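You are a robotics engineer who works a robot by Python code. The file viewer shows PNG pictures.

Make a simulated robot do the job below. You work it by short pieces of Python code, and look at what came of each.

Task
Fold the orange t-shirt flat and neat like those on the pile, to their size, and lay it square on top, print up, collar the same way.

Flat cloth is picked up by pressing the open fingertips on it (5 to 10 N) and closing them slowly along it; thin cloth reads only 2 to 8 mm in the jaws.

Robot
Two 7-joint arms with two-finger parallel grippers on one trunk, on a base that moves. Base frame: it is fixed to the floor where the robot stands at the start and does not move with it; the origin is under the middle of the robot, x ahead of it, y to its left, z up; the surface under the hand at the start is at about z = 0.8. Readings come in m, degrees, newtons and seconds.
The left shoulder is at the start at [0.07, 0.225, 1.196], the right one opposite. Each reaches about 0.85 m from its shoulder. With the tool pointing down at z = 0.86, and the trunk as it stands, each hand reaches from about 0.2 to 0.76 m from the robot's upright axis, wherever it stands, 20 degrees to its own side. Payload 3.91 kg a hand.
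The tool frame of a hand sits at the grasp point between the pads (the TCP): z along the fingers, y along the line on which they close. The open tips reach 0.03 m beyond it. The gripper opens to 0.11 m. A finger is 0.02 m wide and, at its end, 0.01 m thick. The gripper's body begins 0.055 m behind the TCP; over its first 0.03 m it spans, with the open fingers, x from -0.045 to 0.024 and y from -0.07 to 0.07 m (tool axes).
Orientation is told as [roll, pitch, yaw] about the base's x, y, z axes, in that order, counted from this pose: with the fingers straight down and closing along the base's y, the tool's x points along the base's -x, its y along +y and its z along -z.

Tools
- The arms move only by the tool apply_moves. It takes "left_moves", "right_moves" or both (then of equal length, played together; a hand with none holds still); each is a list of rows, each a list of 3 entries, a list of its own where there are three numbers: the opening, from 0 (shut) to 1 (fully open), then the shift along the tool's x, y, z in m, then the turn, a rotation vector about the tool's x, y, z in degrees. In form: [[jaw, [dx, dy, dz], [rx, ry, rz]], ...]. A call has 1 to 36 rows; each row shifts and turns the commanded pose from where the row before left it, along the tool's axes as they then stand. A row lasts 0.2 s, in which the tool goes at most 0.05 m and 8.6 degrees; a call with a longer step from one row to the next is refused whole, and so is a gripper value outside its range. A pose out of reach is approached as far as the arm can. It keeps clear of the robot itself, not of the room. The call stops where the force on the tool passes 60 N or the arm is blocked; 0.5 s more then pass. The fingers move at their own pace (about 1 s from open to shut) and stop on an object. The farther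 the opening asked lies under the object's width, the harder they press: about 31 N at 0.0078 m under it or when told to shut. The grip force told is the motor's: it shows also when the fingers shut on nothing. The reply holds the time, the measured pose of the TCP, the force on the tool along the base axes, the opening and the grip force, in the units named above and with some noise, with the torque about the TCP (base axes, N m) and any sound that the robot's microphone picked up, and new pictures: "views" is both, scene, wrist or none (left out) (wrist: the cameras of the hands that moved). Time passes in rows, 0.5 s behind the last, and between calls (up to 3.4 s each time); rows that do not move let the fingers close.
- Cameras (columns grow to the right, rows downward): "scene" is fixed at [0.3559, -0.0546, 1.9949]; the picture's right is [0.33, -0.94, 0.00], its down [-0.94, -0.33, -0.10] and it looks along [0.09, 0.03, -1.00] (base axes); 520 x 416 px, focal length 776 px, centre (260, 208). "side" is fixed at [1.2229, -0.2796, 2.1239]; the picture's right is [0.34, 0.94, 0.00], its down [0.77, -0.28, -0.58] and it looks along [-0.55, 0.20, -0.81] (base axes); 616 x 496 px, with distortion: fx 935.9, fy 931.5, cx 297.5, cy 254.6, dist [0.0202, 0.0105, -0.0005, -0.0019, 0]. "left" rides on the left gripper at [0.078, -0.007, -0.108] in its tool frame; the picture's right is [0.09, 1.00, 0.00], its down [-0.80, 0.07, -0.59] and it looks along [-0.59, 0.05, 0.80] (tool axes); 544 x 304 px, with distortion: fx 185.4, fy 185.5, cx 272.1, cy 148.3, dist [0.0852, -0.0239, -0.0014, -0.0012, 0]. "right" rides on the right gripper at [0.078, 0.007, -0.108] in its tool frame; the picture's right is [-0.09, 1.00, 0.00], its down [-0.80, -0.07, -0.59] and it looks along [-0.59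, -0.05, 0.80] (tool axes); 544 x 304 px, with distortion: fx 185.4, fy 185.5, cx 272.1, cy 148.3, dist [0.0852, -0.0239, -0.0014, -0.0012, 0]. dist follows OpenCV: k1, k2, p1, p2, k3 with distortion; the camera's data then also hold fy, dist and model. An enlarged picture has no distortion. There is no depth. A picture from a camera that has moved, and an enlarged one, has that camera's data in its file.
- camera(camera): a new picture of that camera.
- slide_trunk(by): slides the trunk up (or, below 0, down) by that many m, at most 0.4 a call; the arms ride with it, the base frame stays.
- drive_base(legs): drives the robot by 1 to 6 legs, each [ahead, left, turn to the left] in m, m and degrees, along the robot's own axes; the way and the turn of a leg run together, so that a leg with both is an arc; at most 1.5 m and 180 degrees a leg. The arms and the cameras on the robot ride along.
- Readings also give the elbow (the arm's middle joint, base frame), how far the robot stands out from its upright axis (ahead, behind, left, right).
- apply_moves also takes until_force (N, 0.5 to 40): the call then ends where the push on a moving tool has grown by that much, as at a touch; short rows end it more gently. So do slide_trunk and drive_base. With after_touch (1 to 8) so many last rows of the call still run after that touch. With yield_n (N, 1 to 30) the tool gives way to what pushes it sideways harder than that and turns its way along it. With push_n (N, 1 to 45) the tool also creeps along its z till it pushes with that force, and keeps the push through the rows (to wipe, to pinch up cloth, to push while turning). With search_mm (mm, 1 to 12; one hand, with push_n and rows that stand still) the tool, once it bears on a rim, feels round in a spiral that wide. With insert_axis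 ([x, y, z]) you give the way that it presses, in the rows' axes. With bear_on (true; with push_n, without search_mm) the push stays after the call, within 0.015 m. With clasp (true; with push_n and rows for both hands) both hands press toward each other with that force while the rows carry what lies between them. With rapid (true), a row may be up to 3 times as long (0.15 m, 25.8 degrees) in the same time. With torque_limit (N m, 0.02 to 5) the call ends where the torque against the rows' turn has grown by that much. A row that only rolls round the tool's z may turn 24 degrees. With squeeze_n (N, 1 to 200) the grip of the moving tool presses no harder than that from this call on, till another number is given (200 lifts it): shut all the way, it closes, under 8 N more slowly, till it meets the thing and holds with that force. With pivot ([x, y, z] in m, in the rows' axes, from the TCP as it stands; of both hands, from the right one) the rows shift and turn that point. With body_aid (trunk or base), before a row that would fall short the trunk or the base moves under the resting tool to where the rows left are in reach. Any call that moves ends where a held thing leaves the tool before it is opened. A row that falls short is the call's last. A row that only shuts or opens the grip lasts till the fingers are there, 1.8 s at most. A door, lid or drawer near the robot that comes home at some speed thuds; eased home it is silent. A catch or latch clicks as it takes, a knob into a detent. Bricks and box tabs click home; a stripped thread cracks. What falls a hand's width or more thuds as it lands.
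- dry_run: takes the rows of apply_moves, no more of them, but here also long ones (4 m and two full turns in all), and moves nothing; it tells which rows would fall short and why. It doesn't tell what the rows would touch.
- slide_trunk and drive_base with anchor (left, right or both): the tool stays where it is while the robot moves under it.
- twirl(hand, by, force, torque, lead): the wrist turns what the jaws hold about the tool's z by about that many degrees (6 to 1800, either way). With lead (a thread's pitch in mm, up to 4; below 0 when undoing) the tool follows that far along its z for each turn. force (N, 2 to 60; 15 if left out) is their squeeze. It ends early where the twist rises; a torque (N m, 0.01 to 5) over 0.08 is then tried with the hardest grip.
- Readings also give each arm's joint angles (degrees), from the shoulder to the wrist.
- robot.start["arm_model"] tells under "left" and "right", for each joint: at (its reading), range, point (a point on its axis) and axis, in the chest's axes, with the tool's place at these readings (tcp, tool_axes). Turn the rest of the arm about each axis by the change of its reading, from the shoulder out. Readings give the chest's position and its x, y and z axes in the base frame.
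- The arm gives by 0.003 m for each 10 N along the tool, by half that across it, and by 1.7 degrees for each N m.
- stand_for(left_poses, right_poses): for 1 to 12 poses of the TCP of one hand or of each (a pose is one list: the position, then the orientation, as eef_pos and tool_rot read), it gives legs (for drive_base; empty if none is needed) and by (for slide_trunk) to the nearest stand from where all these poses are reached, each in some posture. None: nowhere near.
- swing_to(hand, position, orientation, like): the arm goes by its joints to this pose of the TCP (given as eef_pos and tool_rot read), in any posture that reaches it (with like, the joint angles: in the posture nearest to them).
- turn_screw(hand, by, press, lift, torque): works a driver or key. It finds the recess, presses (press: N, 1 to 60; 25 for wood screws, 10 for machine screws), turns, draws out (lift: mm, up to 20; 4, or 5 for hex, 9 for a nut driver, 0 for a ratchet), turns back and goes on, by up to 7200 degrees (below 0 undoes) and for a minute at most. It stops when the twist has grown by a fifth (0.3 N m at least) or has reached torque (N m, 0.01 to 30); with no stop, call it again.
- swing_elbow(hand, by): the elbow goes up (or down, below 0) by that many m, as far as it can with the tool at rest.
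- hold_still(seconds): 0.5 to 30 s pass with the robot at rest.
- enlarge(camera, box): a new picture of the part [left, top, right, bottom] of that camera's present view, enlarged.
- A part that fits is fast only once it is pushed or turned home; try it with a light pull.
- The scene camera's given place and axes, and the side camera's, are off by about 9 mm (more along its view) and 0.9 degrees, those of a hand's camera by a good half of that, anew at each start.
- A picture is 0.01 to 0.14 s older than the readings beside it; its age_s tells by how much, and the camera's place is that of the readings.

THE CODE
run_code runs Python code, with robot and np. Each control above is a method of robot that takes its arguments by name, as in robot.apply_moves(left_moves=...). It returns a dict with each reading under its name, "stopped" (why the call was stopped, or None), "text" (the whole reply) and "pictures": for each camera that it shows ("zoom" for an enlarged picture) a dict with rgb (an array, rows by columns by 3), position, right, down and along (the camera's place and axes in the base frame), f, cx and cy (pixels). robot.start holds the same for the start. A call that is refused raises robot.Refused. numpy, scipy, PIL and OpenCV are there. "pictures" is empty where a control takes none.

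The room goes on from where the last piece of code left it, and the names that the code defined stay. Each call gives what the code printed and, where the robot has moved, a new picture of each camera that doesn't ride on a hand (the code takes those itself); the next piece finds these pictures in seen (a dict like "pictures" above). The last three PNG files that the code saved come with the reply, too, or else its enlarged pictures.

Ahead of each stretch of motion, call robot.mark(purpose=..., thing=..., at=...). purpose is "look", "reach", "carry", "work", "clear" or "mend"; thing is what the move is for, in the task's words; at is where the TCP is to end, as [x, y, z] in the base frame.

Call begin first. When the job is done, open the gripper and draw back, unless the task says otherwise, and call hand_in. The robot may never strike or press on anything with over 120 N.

Request:
begin()

```text
The code runs in /workdir/runs/start0.
time_s: 0.0
left_eef_pos: [0.4842, 0.1662, 1.089]
left_tool_rot: [0.0, 0.1, 0.0]
left_ft_force: [0.0, 0.0, 0.0]
left_ft_torque: [0.0, 0.0, 0.0]
left_width: 0.11
left_grasp_force: 0.1
left_joint angles: [139.5, 29.3, -127.8, 101.2, -72.6, 39.0, 153.6]
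left_elbow: [0.254, 0.358, 1.393]
right_eef_pos: [0.4127, -0.1641, 1.0977]
right_tool_rot: [0.0, 0.0, -0.1]
right_ft_force: [0.0, 0.0, 0.0]
right_ft_torque: [0.0, 0.0, 0.0]
right_width: 0.11
right_grasp_force: 0.0
right_joint angles: [141.8, 38.7, -118.9, 116.9, -78.4, 37.2, 161.8]
right_elbow: [0.229, -0.399, 1.382]
trunk travel left (down, up): [-0.691, 0.249]
robot x, y, heading: [0.0005, -0.0019, 0.1]
stands out: [0.54, 0.26, 0.44, 0.47]
chest position: [0.0046, -0.0001, 1.1955]
chest axes: [[1.0, 0.0, -0.0039], [0.0, 1.0, 0.0001], [0.0039, -0.0001, 1.0]]
at 0 s; pictures: scene, side
```

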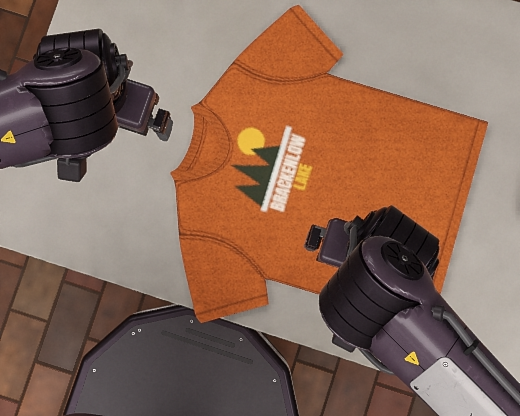

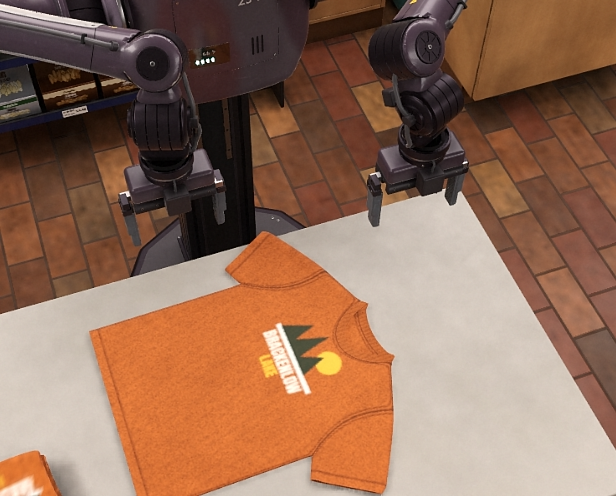

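```python
from PIL import Image
import cv2, json
print(robot.start.keys())
for k,v in robot.start.items():
    if k not in('pictures','text'): print(k, v)
P={}
for c in ['scene','side','left','right']:
    r=robot.camera(camera=c)
    p=r['pictures'][c]; P[c]=p
    print(c,{k:v for k,v in p.items() if k!='rgb'})
for c in ['left','right']:
    Image.fromarray(P[c]['rgb']).resize((1632,912),Image.LANCZOS).save(c+'.png')
```

```text
dict_keys(['stopped', 'text', 'time_s', 'left_eef_pos', 'left_tool_rot', 'left_ft_force', 'left_ft_torque', 'left_width', 'left_grasp_force', 'left_joint angles', 'left_elbow', 'right_eef_pos', 'right_tool_rot', 'right_ft_force', 'right_ft_torque', 'right_width', 'right_grasp_force', 'right_joint angles', 'right_elbow', 'trunk travel left (down, up)', 'robot x, y, heading', 'stands out', 'chest position', 'chest axes', 'pictures', 'arm_model'])
stopped None
time_s 0.0
left_eef_pos [0.4842, 0.1662, 1.089]
left_tool_rot [0.0, 0.1, 0.0]
left_ft_force [0.0, 0.0, 0.0]
left_ft_torque [0.0, 0.0, 0.0]
left_width 0.11
left_grasp_force 0.1
left_joint angles [139.5, 29.3, -127.8, 101.2, -72.6, 39.0, 153.6]
left_elbow [0.254, 0.358, 1.393]
right_eef_pos [0.4127, -0.1641, 1.0977]
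right_tool_rot [0.0, 0.0, -0.1]
right_ft_force [0.0, 0.0, 0.0]
right_ft_torque [0.0, 0.0, 0.0]
right_width 0.11
right_grasp_force 0.0
right_joint angles [141.8, 38.7, -118.9, 116.9, -78.4, 37.2, 161.8]
right_elbow [0.229, -0.399, 1.382]
trunk travel left (down, up) [-0.691, 0.249]
robot x, y, heading [0.0005, -0.0019, 0.1]
stands out [0.54, 0.26, 0.44, 0.47]
chest position [0.0046, -0.0001, 1.1955]
chest axes [[1.0, 0.0, -0.0039], [0.0, 1.0, 0.0001], [0.0039, -0.0001, 1.0]]
arm_model {'left': {'at': [139.52, 29.33, -127.84, 101.23, -72.56, 38.97, 153.6], 'range': [[-66.0, 170.0], [-23.0, 147.0], [-147.0, 147.0], [2.0, 144.0], [-84.0, 84.0], [-115.0, 115.0], [-172.0, 172.0]], 'point': [[0.0654, 0.1551, 0.0004], [0.0654, 0.2251, 0.0004], [0.1161, 0.2692, 0.0603], [0.2488, 0.3584, 0.198], [0.4321, 0.1456, 0.1454], [0.4747, 0.1666, 0.0873], [0.475, 0.1665, 0.0323]], 'axis': [[0.0, -1.0, 0.0001], [-0.7632, 0.0001, 0.6462], [-0.5634, -0.4899, -0.6653], [0.4084, 0.5348, -0.7397], [-0.6925, -0.3464, -0.6328], [-0.4449, 0.8956, -0.0034], [-0.0061, 0.0007, 1.0]], 'slides': [False, False, False, False, False, False, False], 'tcp': [0.4758, 0.1664, -0.1027], 'tool_axes': [[-1.0, -0.0003, -0.0061], [-0.0003, 1.0, -0.0007], [0.0061, -0.0007, -1.0]]}, 'right': {'at': [141.81, 38.72, -118.85, 116.86, -78.4, 37.18, 161.82], 'range': [[-66.0, 170.0], [-23.0, 147.0], [-147.0, 147.0], [2.0, 144.0], [-84.0, 84.0], [-115.0, 115.0], [-172.0, 172.0]], 'point': [[0.0654, -0.1549, 0.0005], [0.0654, -0.2249, 0.0005], [0.1086, -0.2811, 0.0558], [0.2237, -0.3988, 0.1877], [0.3594, -0.1495, 0.155], [0.4029, -0.1637, 0.0956], [0.4033, -0.1638, 0.0406]], 'axis': [[0.0, -1.0, 0.0001], [0.7884, -0.0001, -0.6152], [0.48, -0.6254, 0.6152], [-0.5048, 0.3766, 0.7768], [0.7524, -0.2492, 0.6098], [0.3131, 0.9497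, 0.0018], [0.0071, -0.0004, -1.0]], 'slides': [False, False, False, False, False, False, False], 'tcp': [0.4042, -0.1638, -0.0944], 'tool_axes': [[-1.0, 0.0012, -0.0071], [0.0012, 1.0, -0.0004], [0.0071, -0.0004, -1.0]]}}
scene {'position': array([ 0.3559, -0.0546,  1.9949]), 'right': array([ 0.3322, -0.9432,  0.    ]), 'down': array([-0.9388, -0.3306, -0.0962]), 'along': array([ 0.0907,  0.032 , -0.9954]), 'f': 776.3, 'cx': 260.0, 'cy': 208.0, 'age_s': 0.108}
side {'position': array([ 1.2229, -0.2796,  2.1239]), 'right': array([0.3385, 0.941 , 0.    ]), 'down': array([ 0.7653, -0.2753, -0.5818]), 'along': array([-0.5474,  0.197 , -0.8133]), 'f': 935.9, 'cx': 297.5, 'cy': 254.6, 'fy': 931.5, 'dist': array([ 0.0202,  0.0105, -0.0005, -0.0019,  0.    ]), 'model': 'radial', 'age_s': 0.094}
left {'position': array([0.4067, 0.1595, 1.1976]), 'right': array([-8.860e-02,  9.961e-01,  3.000e-04]), 'down': array([0.801 , 0.0711, 0.5943]), 'along': array([ 0.592 ,  0.0528, -0.8042]), 'f': 185.4, 'cx': 272.1, 'cy': 148.3, 'fy': 185.5, 'dist': array([ 0.0852, -0.0239, -0.0014, -0.0012,  0.    ]), 'model': 'radial', 'age_s': 0.088}
right {'position': array([ 0.3346, -0.157 ,  1.206 ]), 'right': array([8.86e-02, 9.96e-01, 7.00e-04]), 'down': array([ 0.8005, -0.0716,  0.5951]), 'along': array([ 0.5927, -0.0522, -0.8036]), 'f': 185.4, 'cx': 272.1, 'cy': 148.3, 'fy': 185.5, 'dist': array([ 0.0852, -0.0239, -0.0014, -0.0012,  0.    ]), 'model': 'radial', 'age_s': 0.096}
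at 0 s; pictures: left.png, right.png
```

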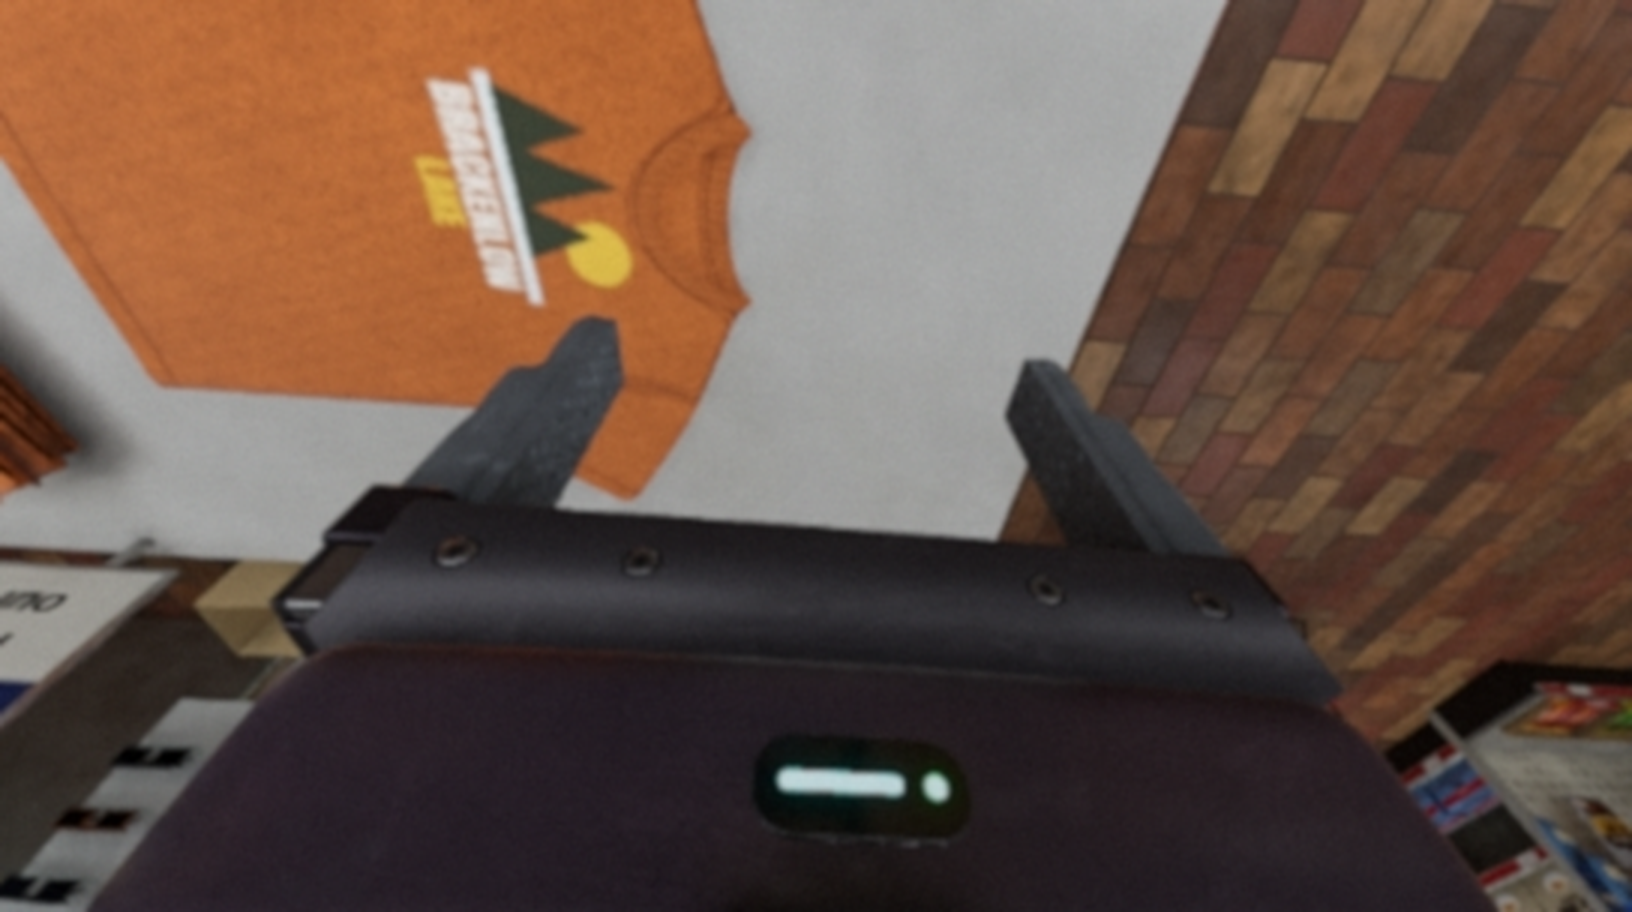

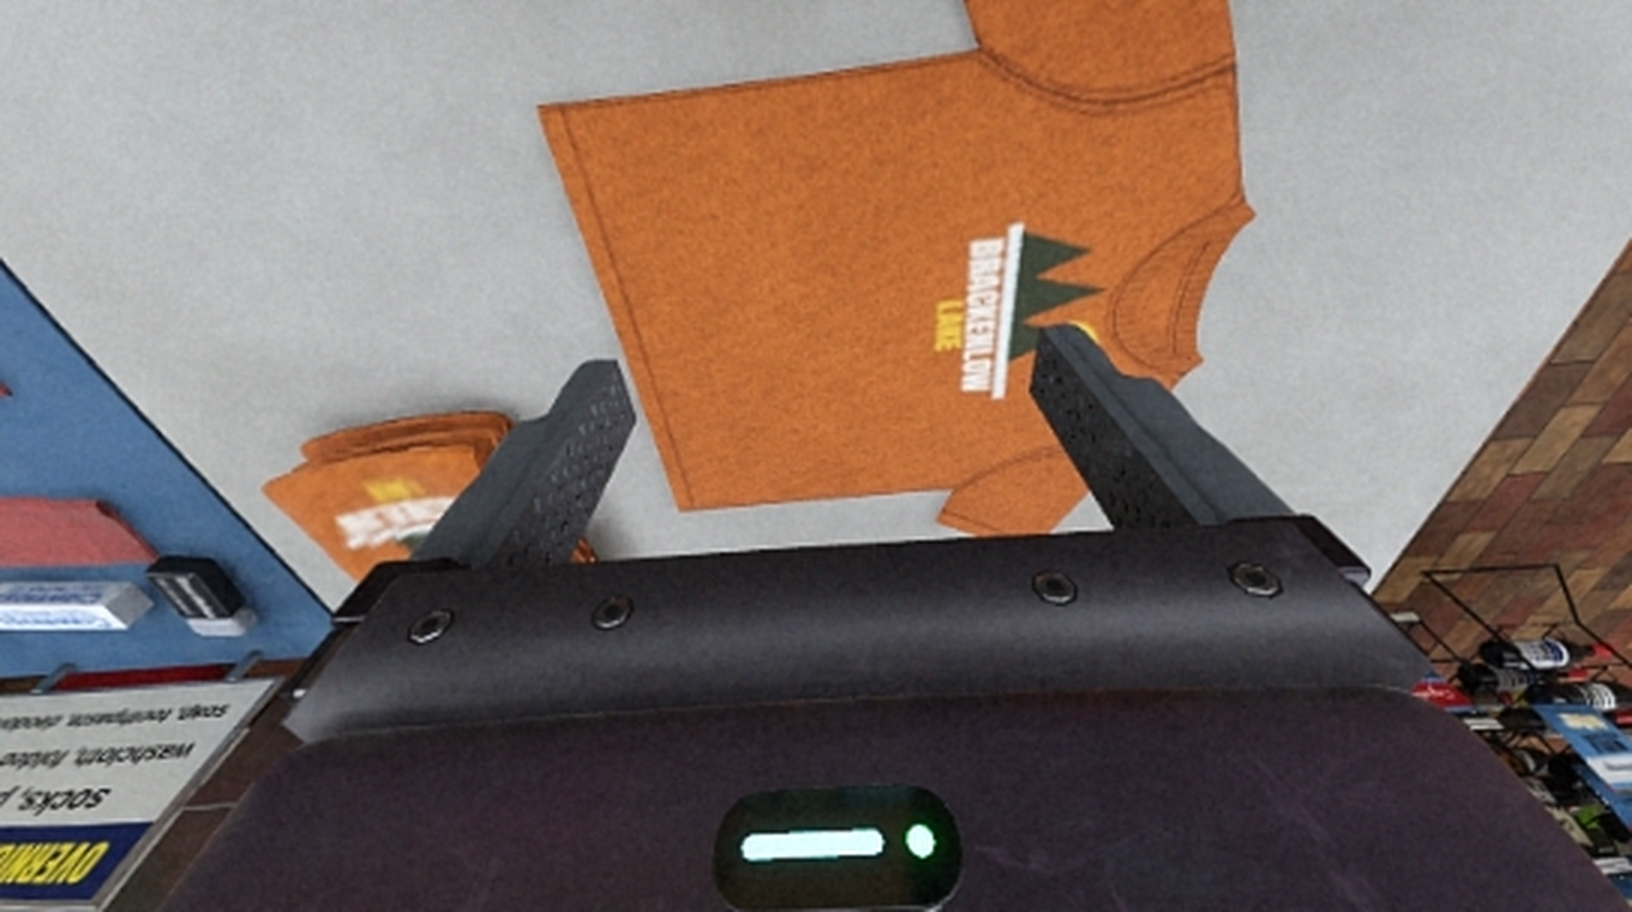

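```python
def proj(p,X):
    X=np.asarray(X,float); d=X-p['position']
    z=d@p['along']; x=d@p['right']/z; y=d@p['down']/z
    if 'dist' in p and p['dist'] is not None:
        k1,k2,p1,p2,k3=p['dist']; r2=x*x+y*y
        f=1+k1*r2+k2*r2**2+k3*r2**3
        xd=x*f+2*p1*x*y+p2*(r2+2*x*x); yd=y*f+p1*(r2+2*y*y)+2*p2*x*y
        bad=(r2>3.3)|(z<=0)
        x=np.where(bad,1e3,xd); y=np.where(bad,1e3,yd)
    return np.stack([p['cx']+p['f']*x,p['cy']+p.get('fy',p['f'])*y],-1)
def ray(p,u,v):
    x=(u-p['cx'])/p['f']; y=(v-p['cy'])/p.get('fy',p['f'])
    if 'dist' in p and p['dist'] is not None:
        K=np.array([[p['f'],0,p['cx']],[0,p.get('fy',p['f']),p['cy']],[0,0,1]])
        x,y=cv2.undistortPointsIter(np.array([[[u,v]]],float),K,np.array(p['dist']),None,None,(3,100,1e-9))[0,0]
    d=p['along']+x*p['right']+y*p['down']
    return d/np.linalg.norm(d)
def bp(p,u,v,z=0.8):
    d=ray(p,u,v); return p['position']+d*(z-p['position'][2])/d[2]
def ortho(p,z=0.8,xr=(0.1,1.1),yr=(-0.9,0.5),s=1000,grid=True,name=None,step=0.1):
    # up = +x, left = +y
    xs=np.arange(xr[1],xr[0],-1/s); ys=np.arange(yr[1],yr[0],-1/s)
    Y,X=np.meshgrid(ys,xs)
    uv=proj(p,np.stack([X,Y,np.full_like(X,z)],-1)).astype(np.float32)
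    im=cv2.remap(p['rgb'],uv[...,0],uv[...,1],cv2.INTER_CUBIC)
    if grid:
        im=im.copy(); ov=im.copy()
        for x in np.arange(np.ceil(xr[0]/step)*step,xr[1],step):
            r=int(round((xr[1]-x)*s)); cv2.line(ov,(0,r),(im.shape[1],r),(0,255,255),1)
        for y in np.arange(np.ceil(yr[0]/step)*step,yr[1],step):
            c=int(round((yr[1]-y)*s)); cv2.line(ov,(c,0),(c,im.shape[0]),(0,255,255),1)
        im=cv2.addWeighted(im,0.6,ov,0.4,0)
        for x in np.arange(np.ceil(xr[0]/step)*step,xr[1],step):
            r=int(round((xr[1]-x)*s)); cv2.putText(im,'%.2f'%x,(2,r-2),0,0.45,(0,0,255),1)
        for y in np.arange(np.ceil(yr[0]/step)*step,yr[1],step):
            c=int(round((yr[1]-y)*s)); cv2.putText(im,'%.2f'%y,(c+2,12),0,0.45,(0,0,255),1)
    if name: Image.fromarray(im).save(name)
    return im
ortho(P['scene'],name='o1.png'); ortho(P['side'],name='o2.png'); ortho(P['right'],name='o3.png')
```

```text
at 0 s; pictures: o1.png, o2.png, o3.png
```

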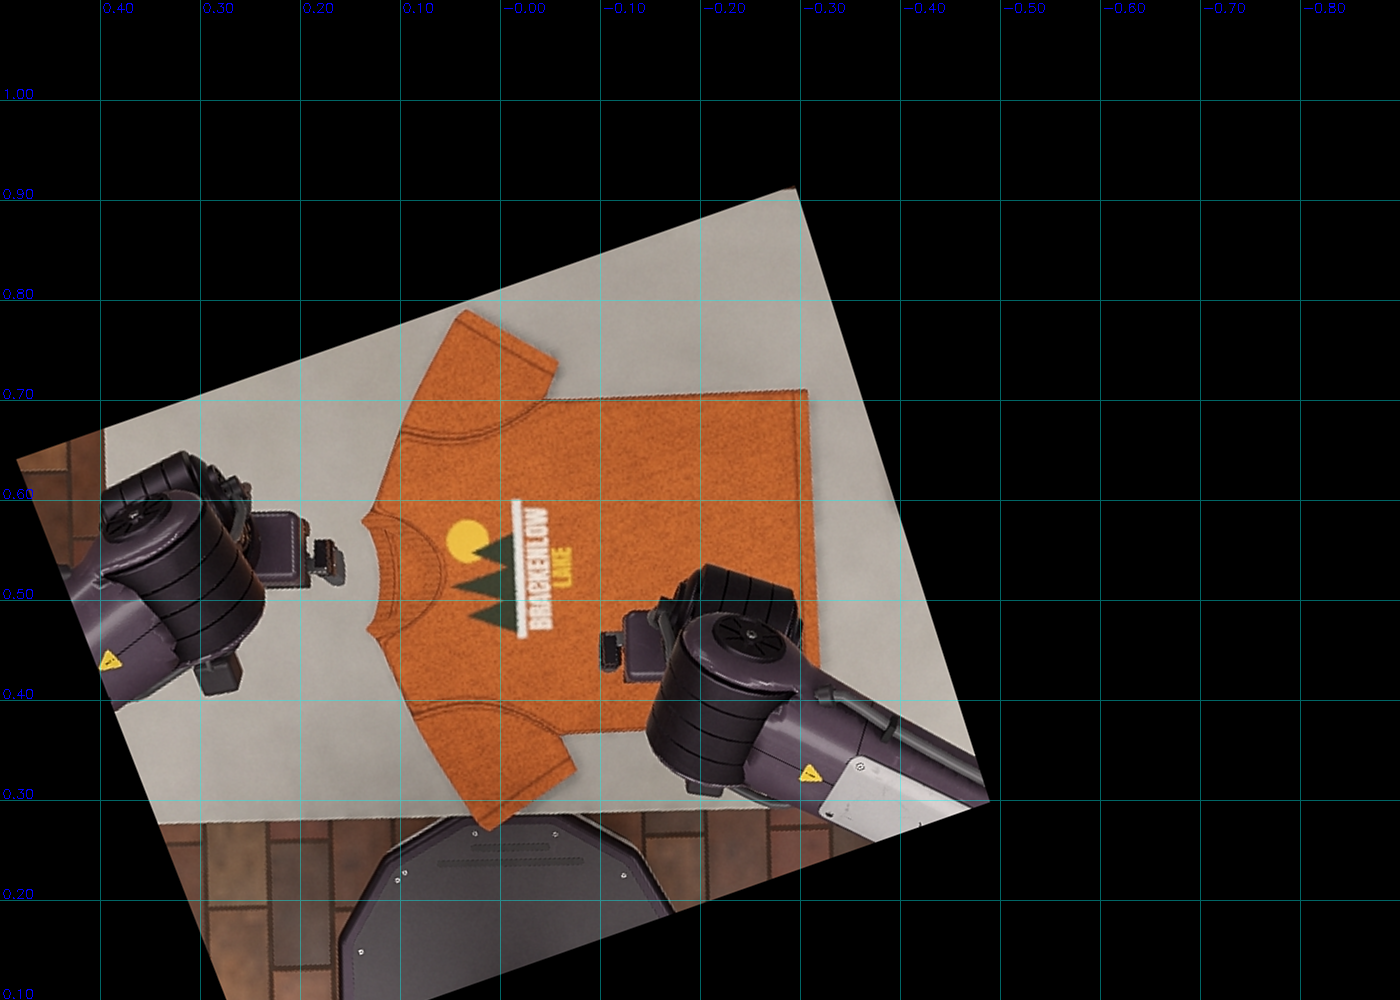

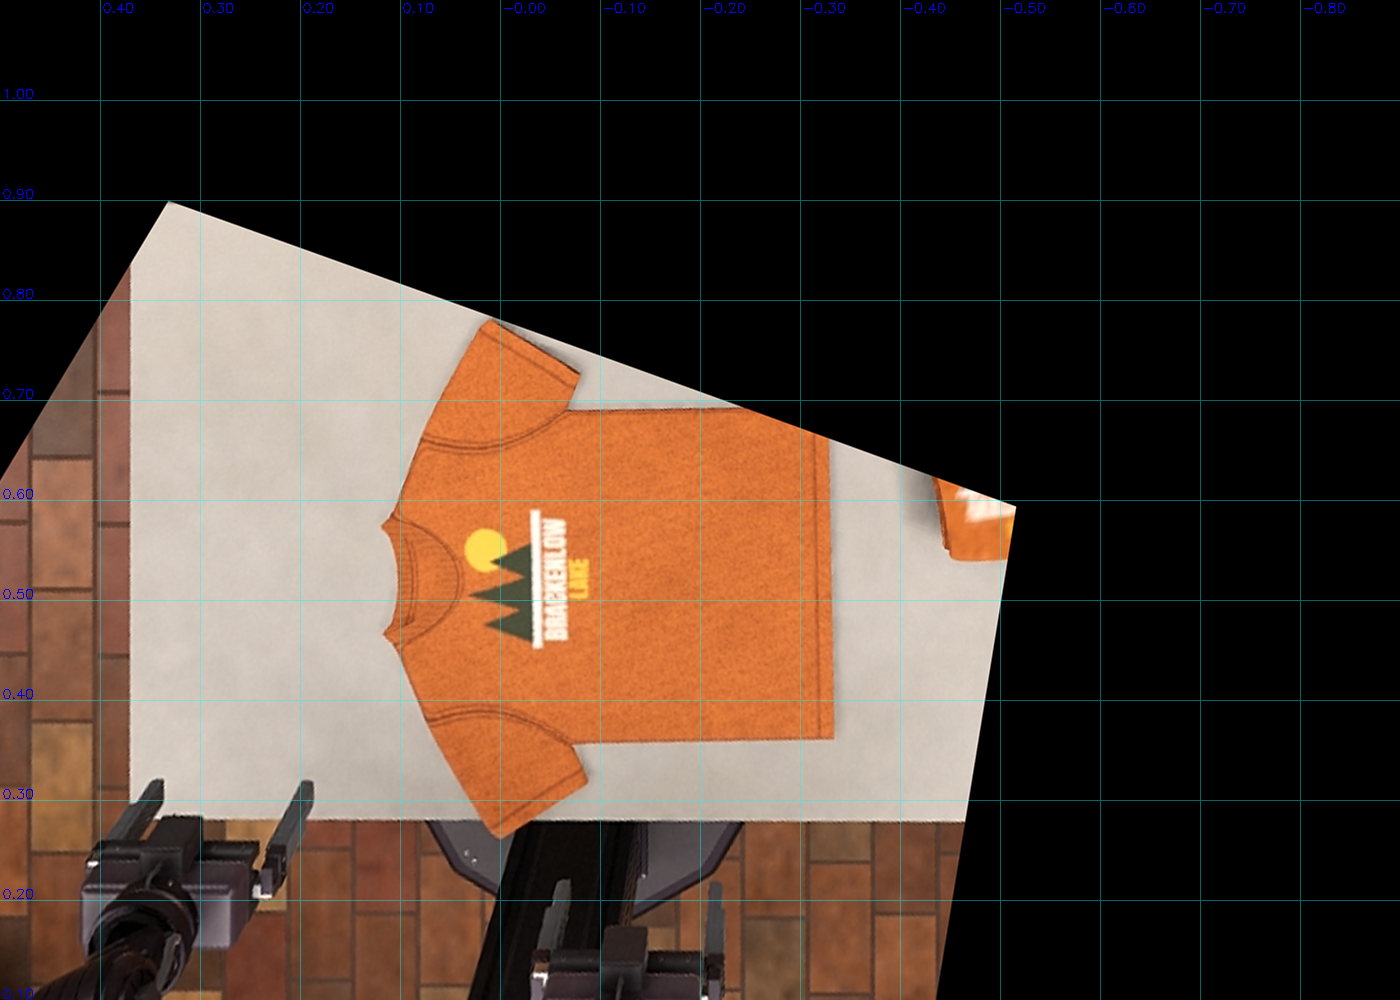

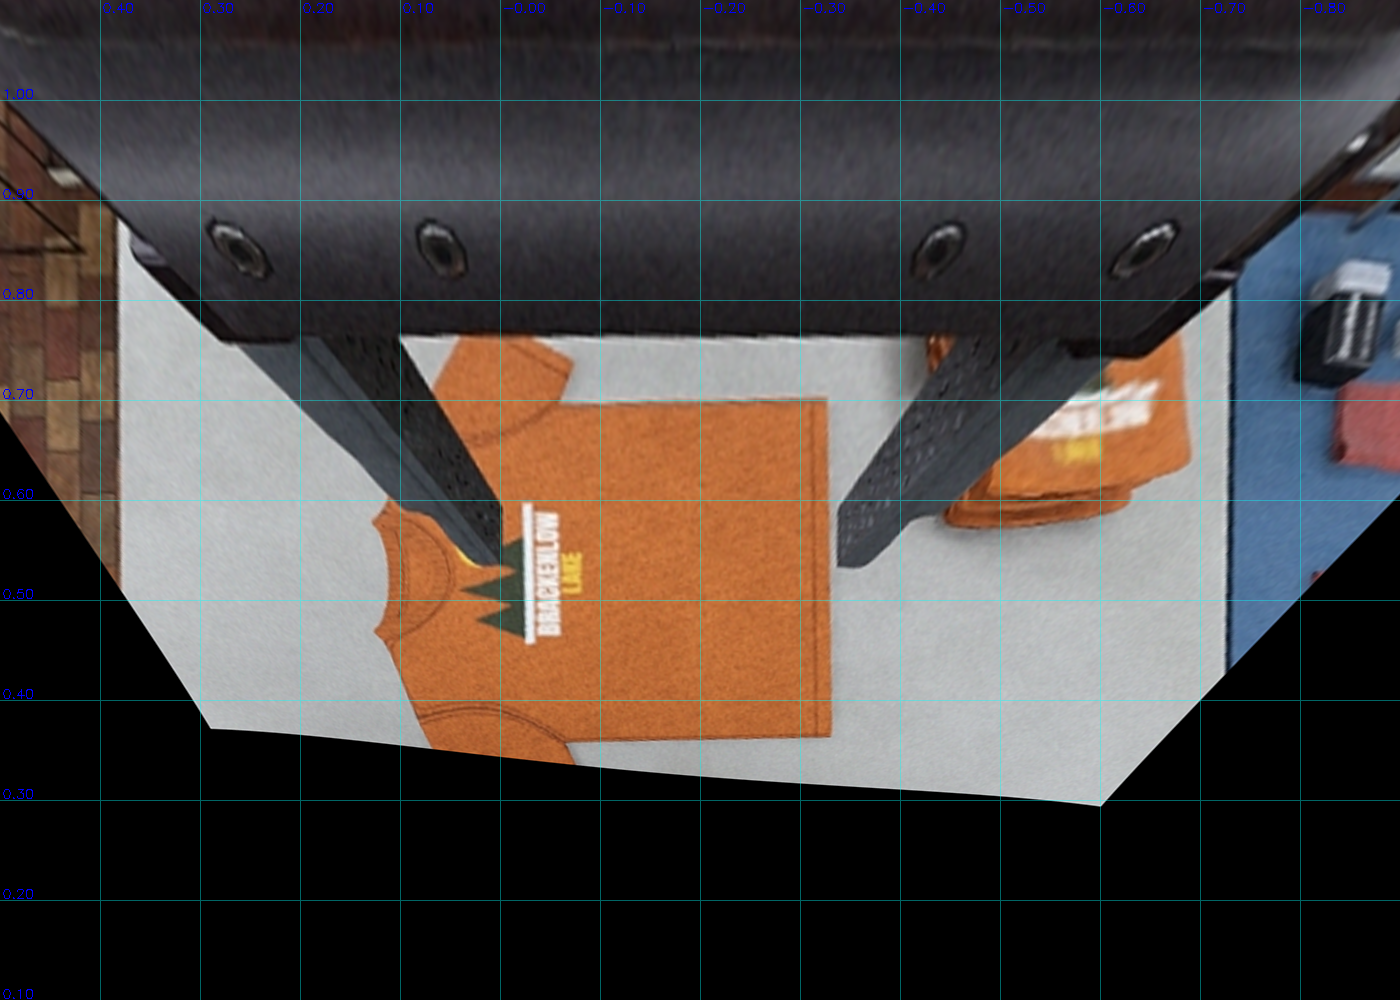

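```python
r=robot.enlarge(camera='right',box=[70,110,220,210]); Z1=r['pictures']['zoom']; print(Z1['rgb'].shape)
r=robot.enlarge(camera='side',box=[0,416,100,496]); Z2=r['pictures']['zoom']
r=robot.enlarge(camera='left',box=[0,100,100,180]); Z3=r['pictures']['zoom']
for i,z in enumerate([Z1,Z2,Z3]):
    print({k:v for k,v in z.items() if k!='rgb'}, z['rgb'].shape)
    Image.fromarray(z['rgb']).save(f'z{i}.png')
```

```text
(307, 544, 3)
{'position': array([ 0.3346, -0.157 ,  1.206 ]), 'right': array([8.86e-02, 9.96e-01, 7.00e-04]), 'down': array([ 0.8005, -0.0716,  0.5951]), 'along': array([ 0.5927, -0.0522, -0.8036]), 'f': 577.2, 'cx': 646.7, 'cy': 117.8, 'age_s': 0.096} (307, 544, 3)
{'position': array([ 1.2229, -0.2796,  2.1239]), 'right': array([0.3385, 0.941 , 0.    ]), 'down': array([ 0.7653, -0.2753, -0.5818]), 'along': array([-0.5474,  0.197 , -0.8133]), 'f': 5795.7, 'cx': 1833.9, 'cy': -999.2, 'age_s': 0.094} (500, 616, 3)
{'position': array([0.4067, 0.1595, 1.1976]), 'right': array([-8.860e-02,  9.961e-01,  3.000e-04]), 'down': array([0.801 , 0.0711, 0.5943]), 'along': array([ 0.592 ,  0.0528, -0.8042]), 'f': 752.1, 'cx': 1083.4, 'cy': 184.4, 'age_s': 0.088} (307, 544, 3)
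at 0 s; pictures: z0.png, z1.png, z2.png
```

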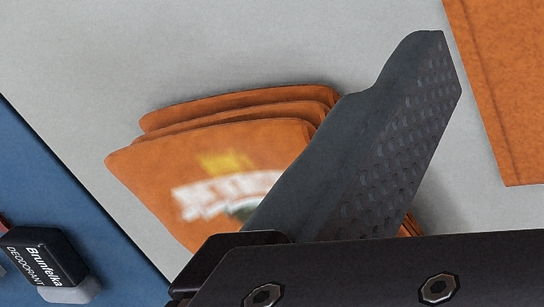

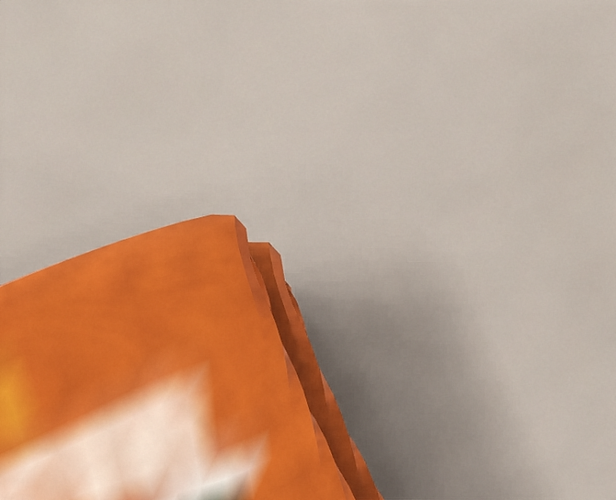

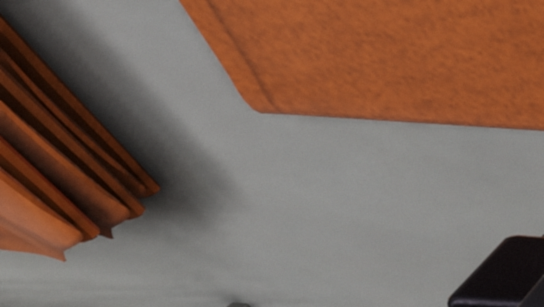

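```python
ims=[]
for cam,box in [('side',[295,420,400,496]),('side',[320,290,420,380]),('side',[70,310,170,390]),('side',[210,220,330,310])]:
    r=robot.enlarge(camera=cam,box=box); ims.append(cv2.resize(r['pictures']['zoom']['rgb'],(740,600)))
Image.fromarray(np.vstack([np.hstack(ims[:2]),np.hstack(ims[2:])])).save('z0.png')
ims=[]
for cam,box in [('right',[160,20,230,70]),('right',[200,140,270,180]),('right',[360,55,430,135]),('right',[300,150,370,185])]:
    r=robot.enlarge(camera=cam,box=box); ims.append(cv2.resize(r['pictures']['zoom']['rgb'],(816,460)))
Image.fromarray(np.vstack([np.hstack(ims[:2]),np.hstack(ims[2:])])).save('z1.png')
```

```text
at 0 s; pictures: z0.png, z1.png
```

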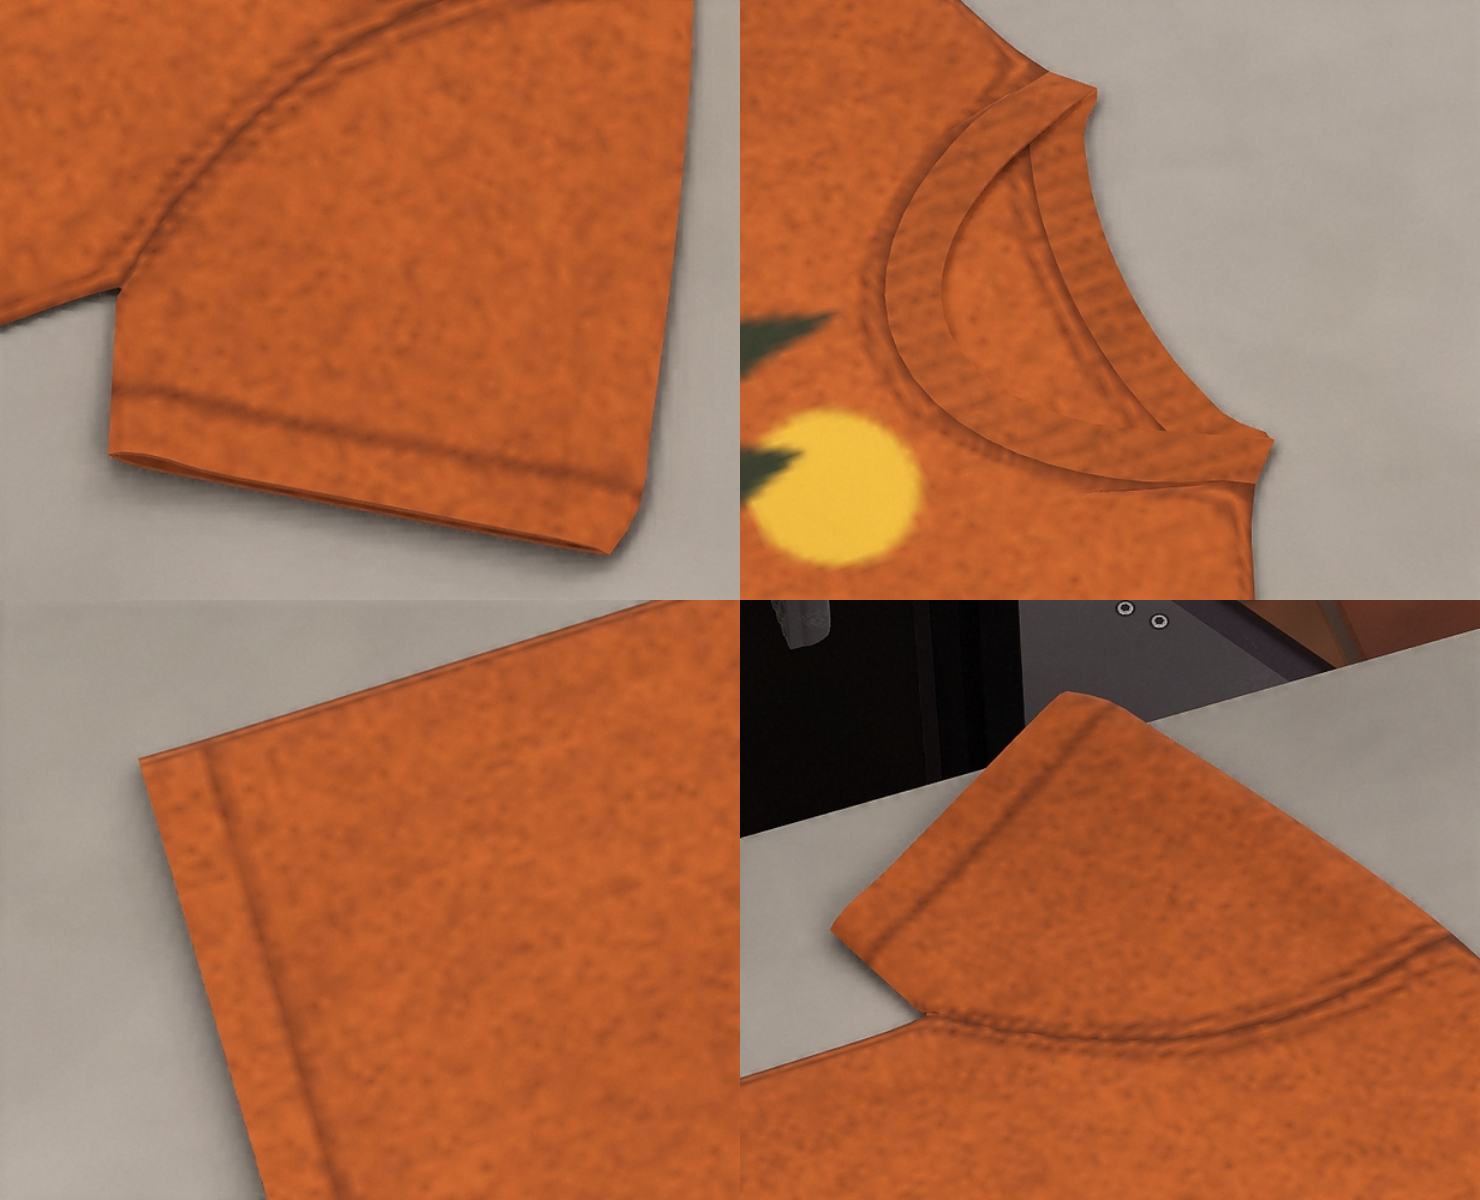

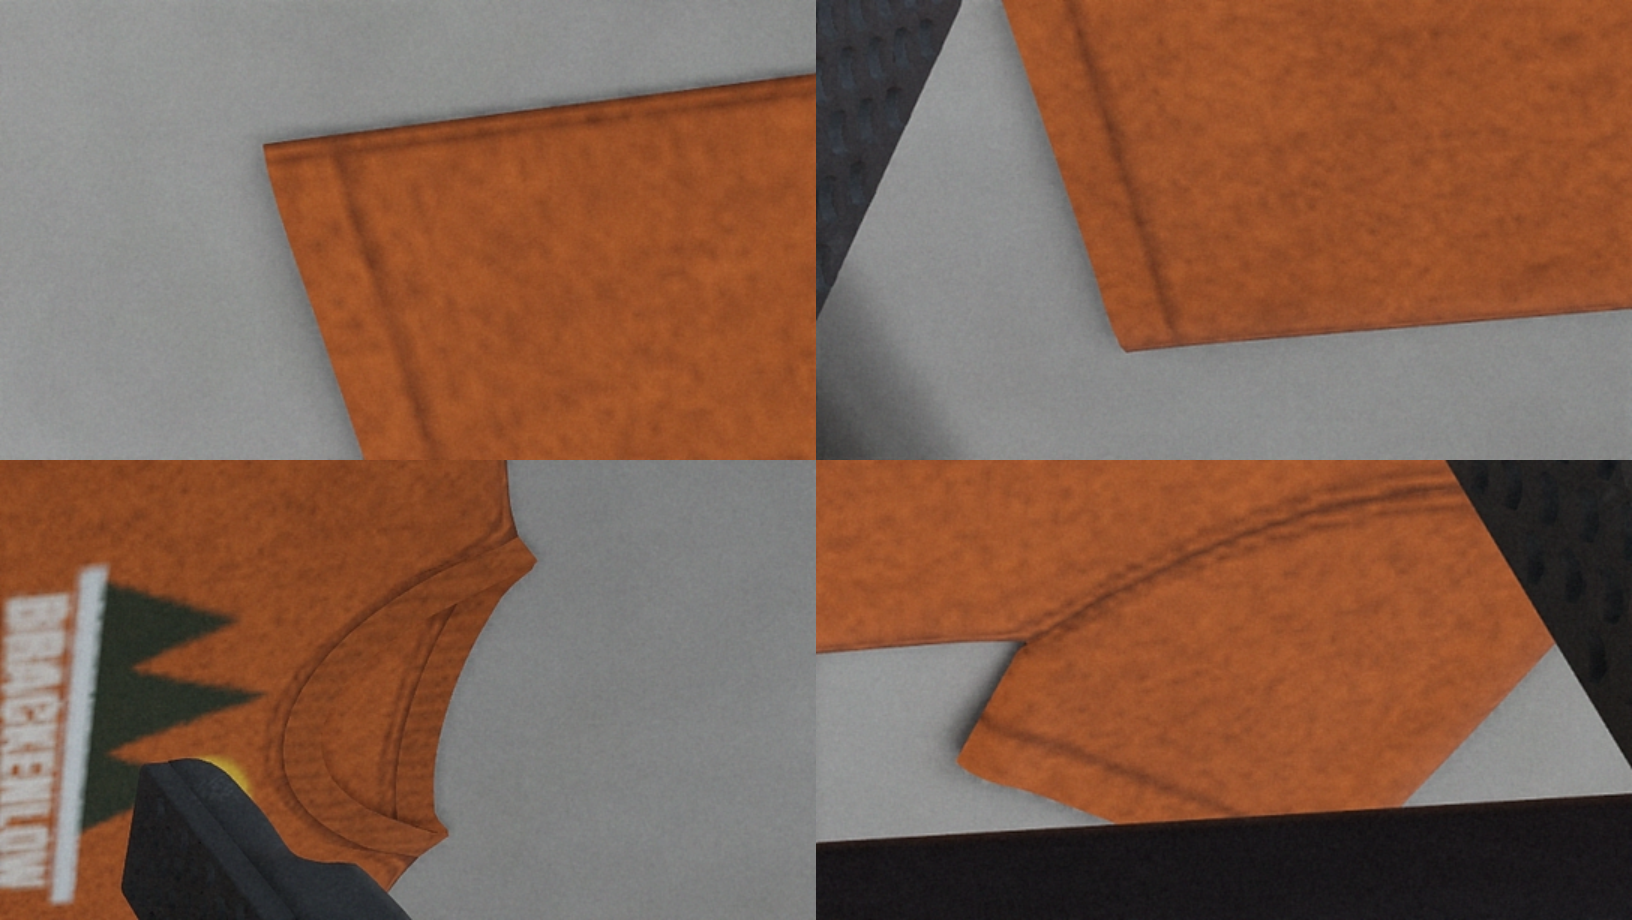

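```python
from scipy.spatial.transform import Rotation as Rot, Slerp
R0=np.diag([-1.,1,-1])
def RM(rpy): return Rot.from_euler('xyz',rpy,degrees=True).as_matrix()@R0
def RPY(R): return Rot.from_matrix(R@R0).as_euler('xyz',degrees=True)
S={'last':robot.start}
def st(h): 
    r=S['last']; return np.array(r[h+'_eef_pos'],float),RM(r[h+'_tool_rot'])
def show(r):
    S['last']=r
    print('t',r['time_s'],'stopped',r['stopped'])
    for h in('left','right'):
        if h+'_eef_pos' in r: print(h,r[h+'_eef_pos'],r[h+'_tool_rot'],'F',r[h+'_ft_force'],'w',r[h+'_width'],'g',r[h+'_grasp_force'],'q',r[h+'_joint angles'])
def torows(p,R,poses):
    rows=[]
    for (q,Q,j) in poses:
        d=R.T@(np.array(q)-p); w=Rot.from_matrix(R.T@Q).as_rotvec(degrees=True)
        rows.append([float(np.clip(j,0,1)),[float(x) for x in d],[float(x) for x in w]]); p,R=np.array(q),Q
    return rows
from scipy.interpolate import PchipInterpolator
def path(way,n,ease=True):
    # way: list of (pos, rpy, jaw); smooth curve through them, n rows
    A=np.array([list(w[0])+list(w[1])+[w[2]] for w in way],float)
    d=np.maximum(np.linalg.norm(np.diff(A[:,:3],axis=0),axis=1),np.linalg.norm(np.diff(A[:,3:6],axis=0),axis=1)*0.05/8.6)+1e-6
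    s=np.r_[0,np.cumsum(d)]/d.sum()
    f=PchipInterpolator(s,A)
    t=np.arange(1,n+1)/n
    if ease:
        v=np.minimum(1,np.minimum(np.arange(n)+1,n-np.arange(n))/2.5); t=np.cumsum(v)/v.sum()
    B=f(np.clip(t,0,1))
    return [(b[:3],RM(b[3:6]),b[6]) for b in B]
def chk(rows): return max(np.linalg.norm(r[1]) for r in rows),max(np.linalg.norm(r[2]) for r in rows)
for c in P:
    ortho(P[c],xr=(0.24,0.84),yr=(-0.4,0.2),s=1400,step=0.05,name=f'a_{c}.png')
Image.fromarray(np.hstack([np.array(Image.open(f'a_{c}.png')) for c in('left','right')])).save('o1.png')
Image.fromarray(np.hstack([np.array(Image.open(f'a_{c}.png')) for c in('scene','side')])).save('o2.png')
```

```text
at 0 s; pictures: a_right.png, o1.png, o2.png
```

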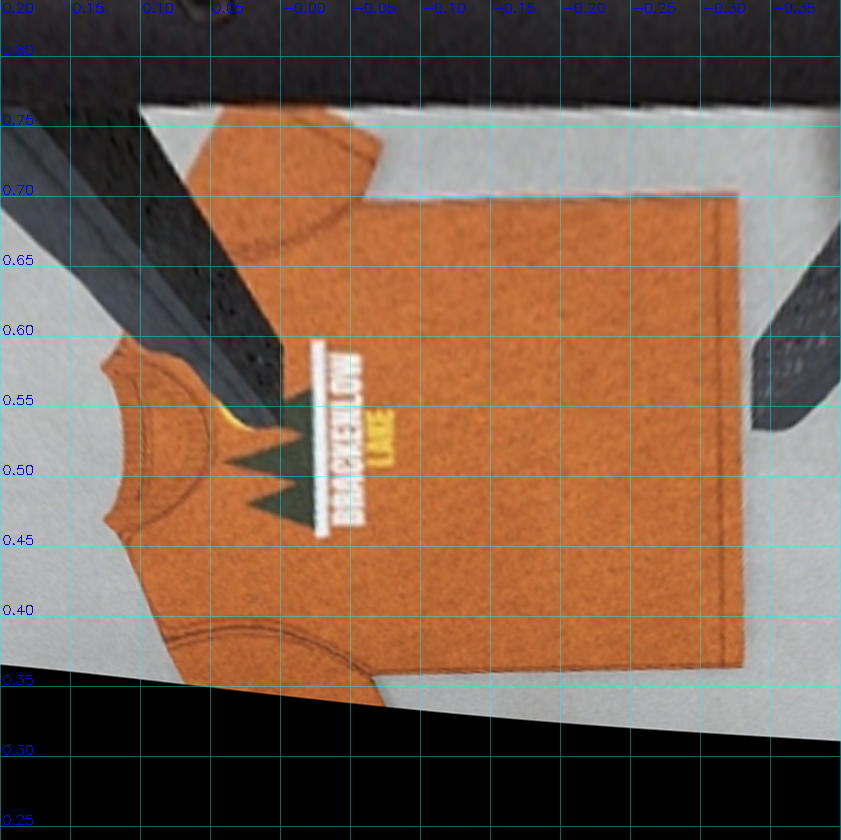

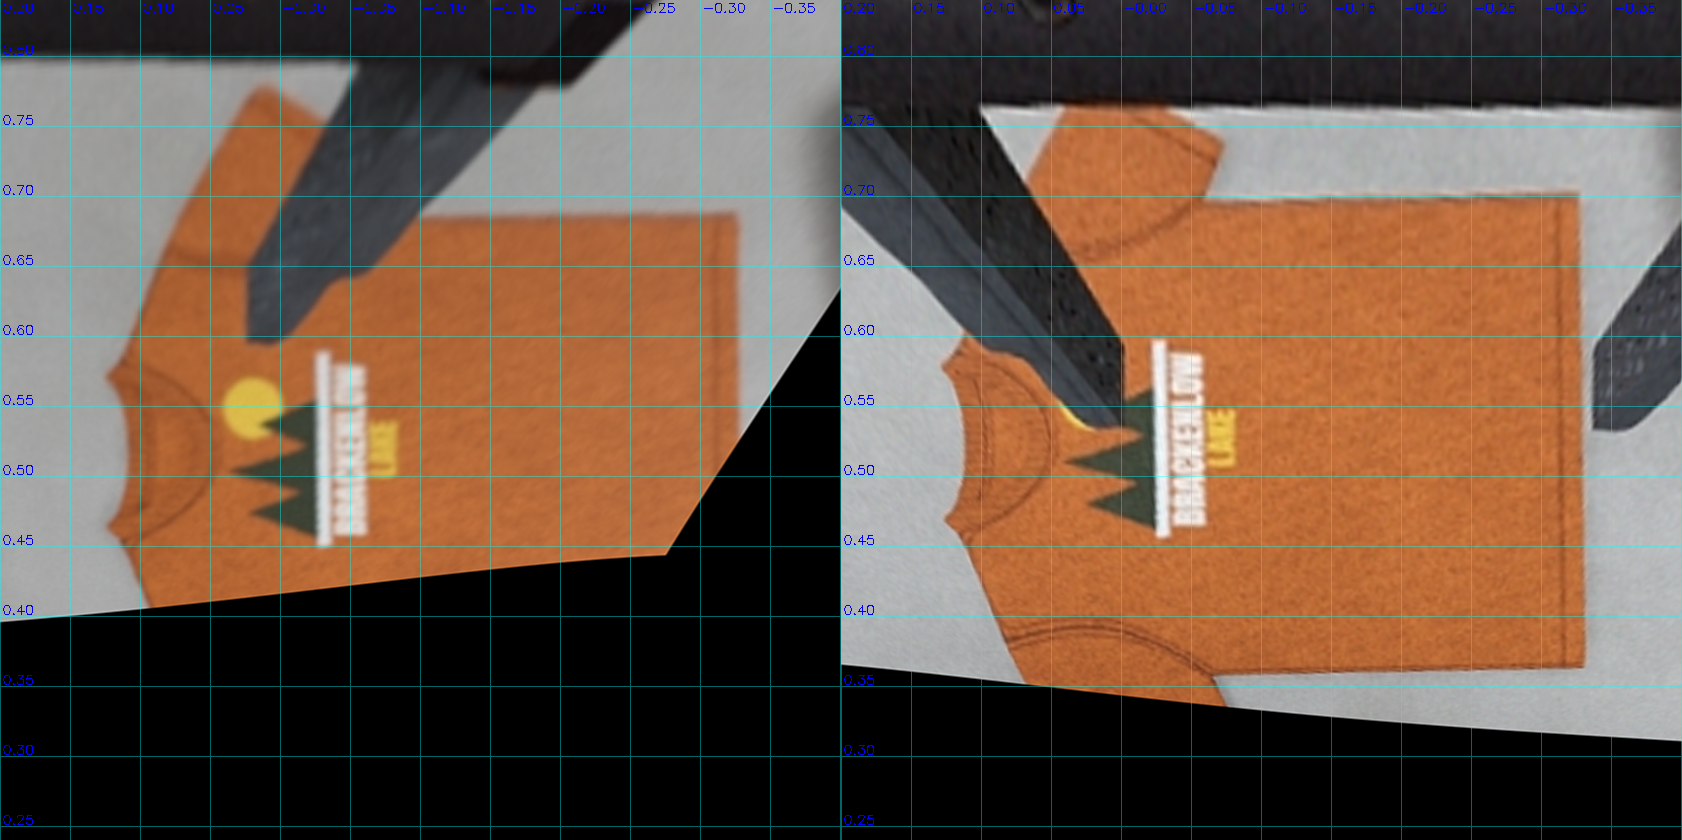

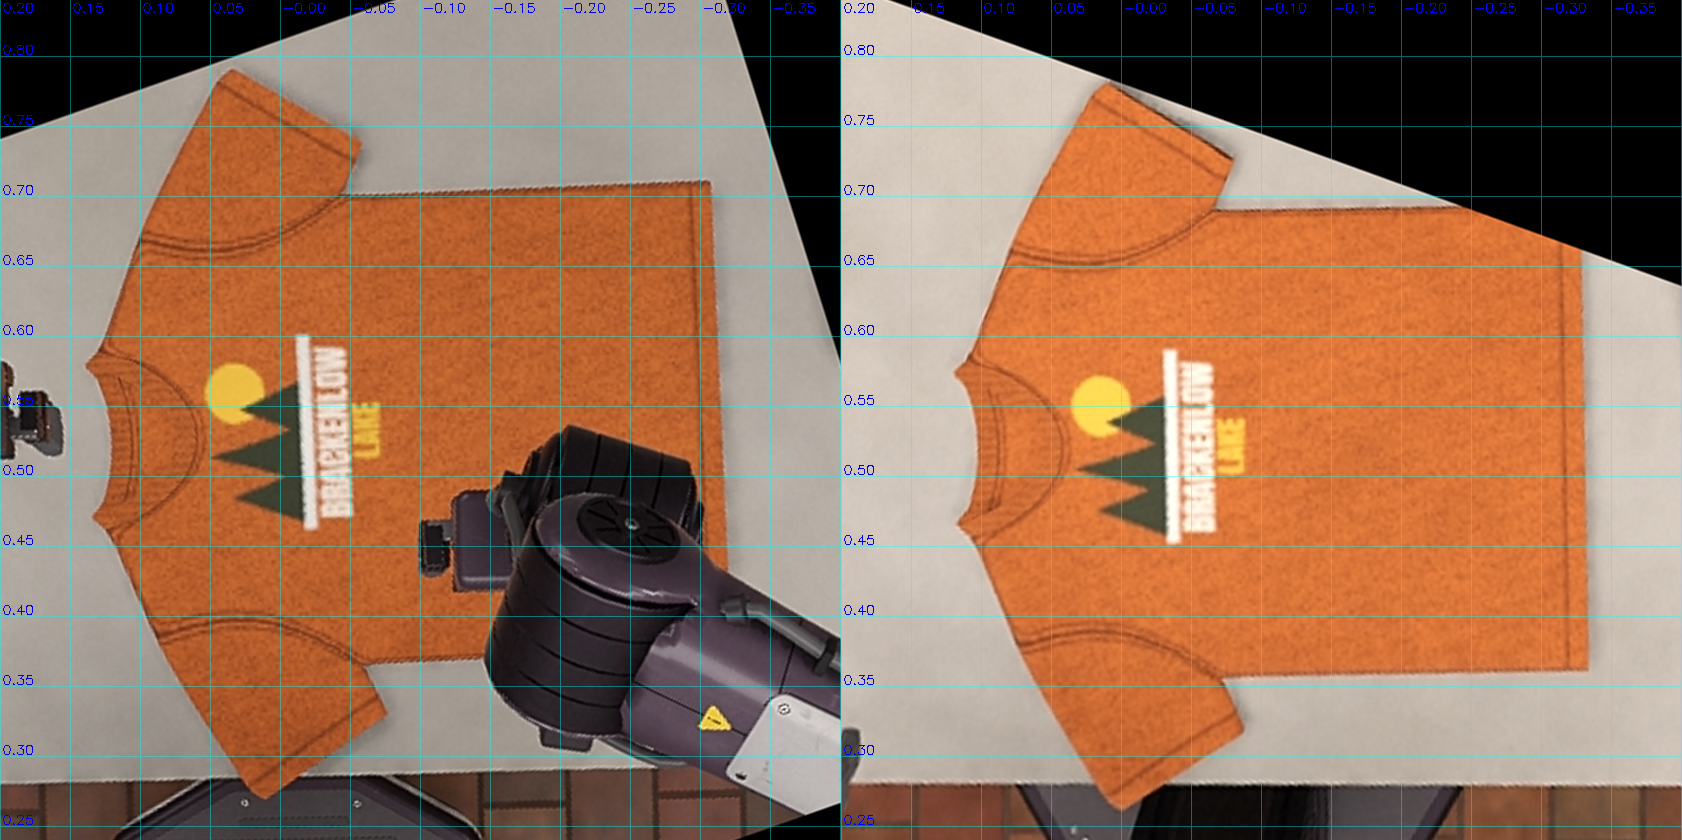

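```python
def dry(L,Rr,**k):
    a={}
    if L: a['left_moves']=torows(*st('left'),[(p,RM(o),j) for p,o,j in L])
    if Rr: a['right_moves']=torows(*st('right'),[(p,RM(o),j) for p,o,j in Rr])
    r=robot.dry_run(**a,**k); print(r['text']); return r
L=[([0.42,0.10,1.02],[0,0,-40],.4),([0.305,0.0,0.90],[0,0,-90],.4),([0.305,0.0,0.832],[0,0,-90],.4),([0.33,0.0,1.1],[0,0,-90],0),([0.28,0.0,1.33],[0,0,-90],0),([0.28,0.0,1.25],[0,0,-90],0),([0.66,0.0,1.0],[0,0,-90],0),([0.53,0.0,0.84],[0,0,-90],0)]
Rr=[([0.52,-0.30,1.08],[0,0,0],.4),([0.39,-0.315,0.90],[0,0,90],.4),([0.39,-0.315,0.832],[0,0,90],.4),([0.35,-0.315,1.02],[0,0,90],0),([0.28,-0.315,1.245],[0,0,90],0),([0.28,-0.315,1.17],[0,0,90],0),([0.66,-0.315,0.91],[0,0,90],0),([0.61,-0.315,0.84],[0,0,90],0)]
r=dry(L,Rr); print({k:v for k,v in r.items() if k!='text'})
```

```text
left hand would fall short: row 5, 7 (row 5: joint 1, 5 at its end (1 is at the shoulder); short by 0.036 m and 0.0 degrees; another posture of the arm reaches the last pose; with body_aid the robot looks for a place from which the rows are in reach)
right hand would fall short: row 4, 5, 6, 7 (row 4: joint 3, 5 at its end (1 is at the shoulder); short by 0.007 m and 0.0 degrees; another posture of the arm reaches the last pose; with body_aid the robot looks for a place from which the rows are in reach)
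{'stopped': None, 'left hand would fall short': 'row 5, 7 (row 5: joint 1, 5 at its end (1 is at the shoulder); short by 0.036 m and 0.0 degrees; another posture of the arm reaches the last pose; with body_aid the robot looks for a place from which the rows are in reach)', 'right hand would fall short': 'row 4, 5, 6, 7 (row 4: joint 3, 5 at its end (1 is at the shoulder); short by 0.007 m and 0.0 degrees; another posture of the arm reaches the last pose; with body_aid the robot looks for a place from which the rows are in reach)', 'pictures': {}}
at 0 s; pictures: scene, side
```

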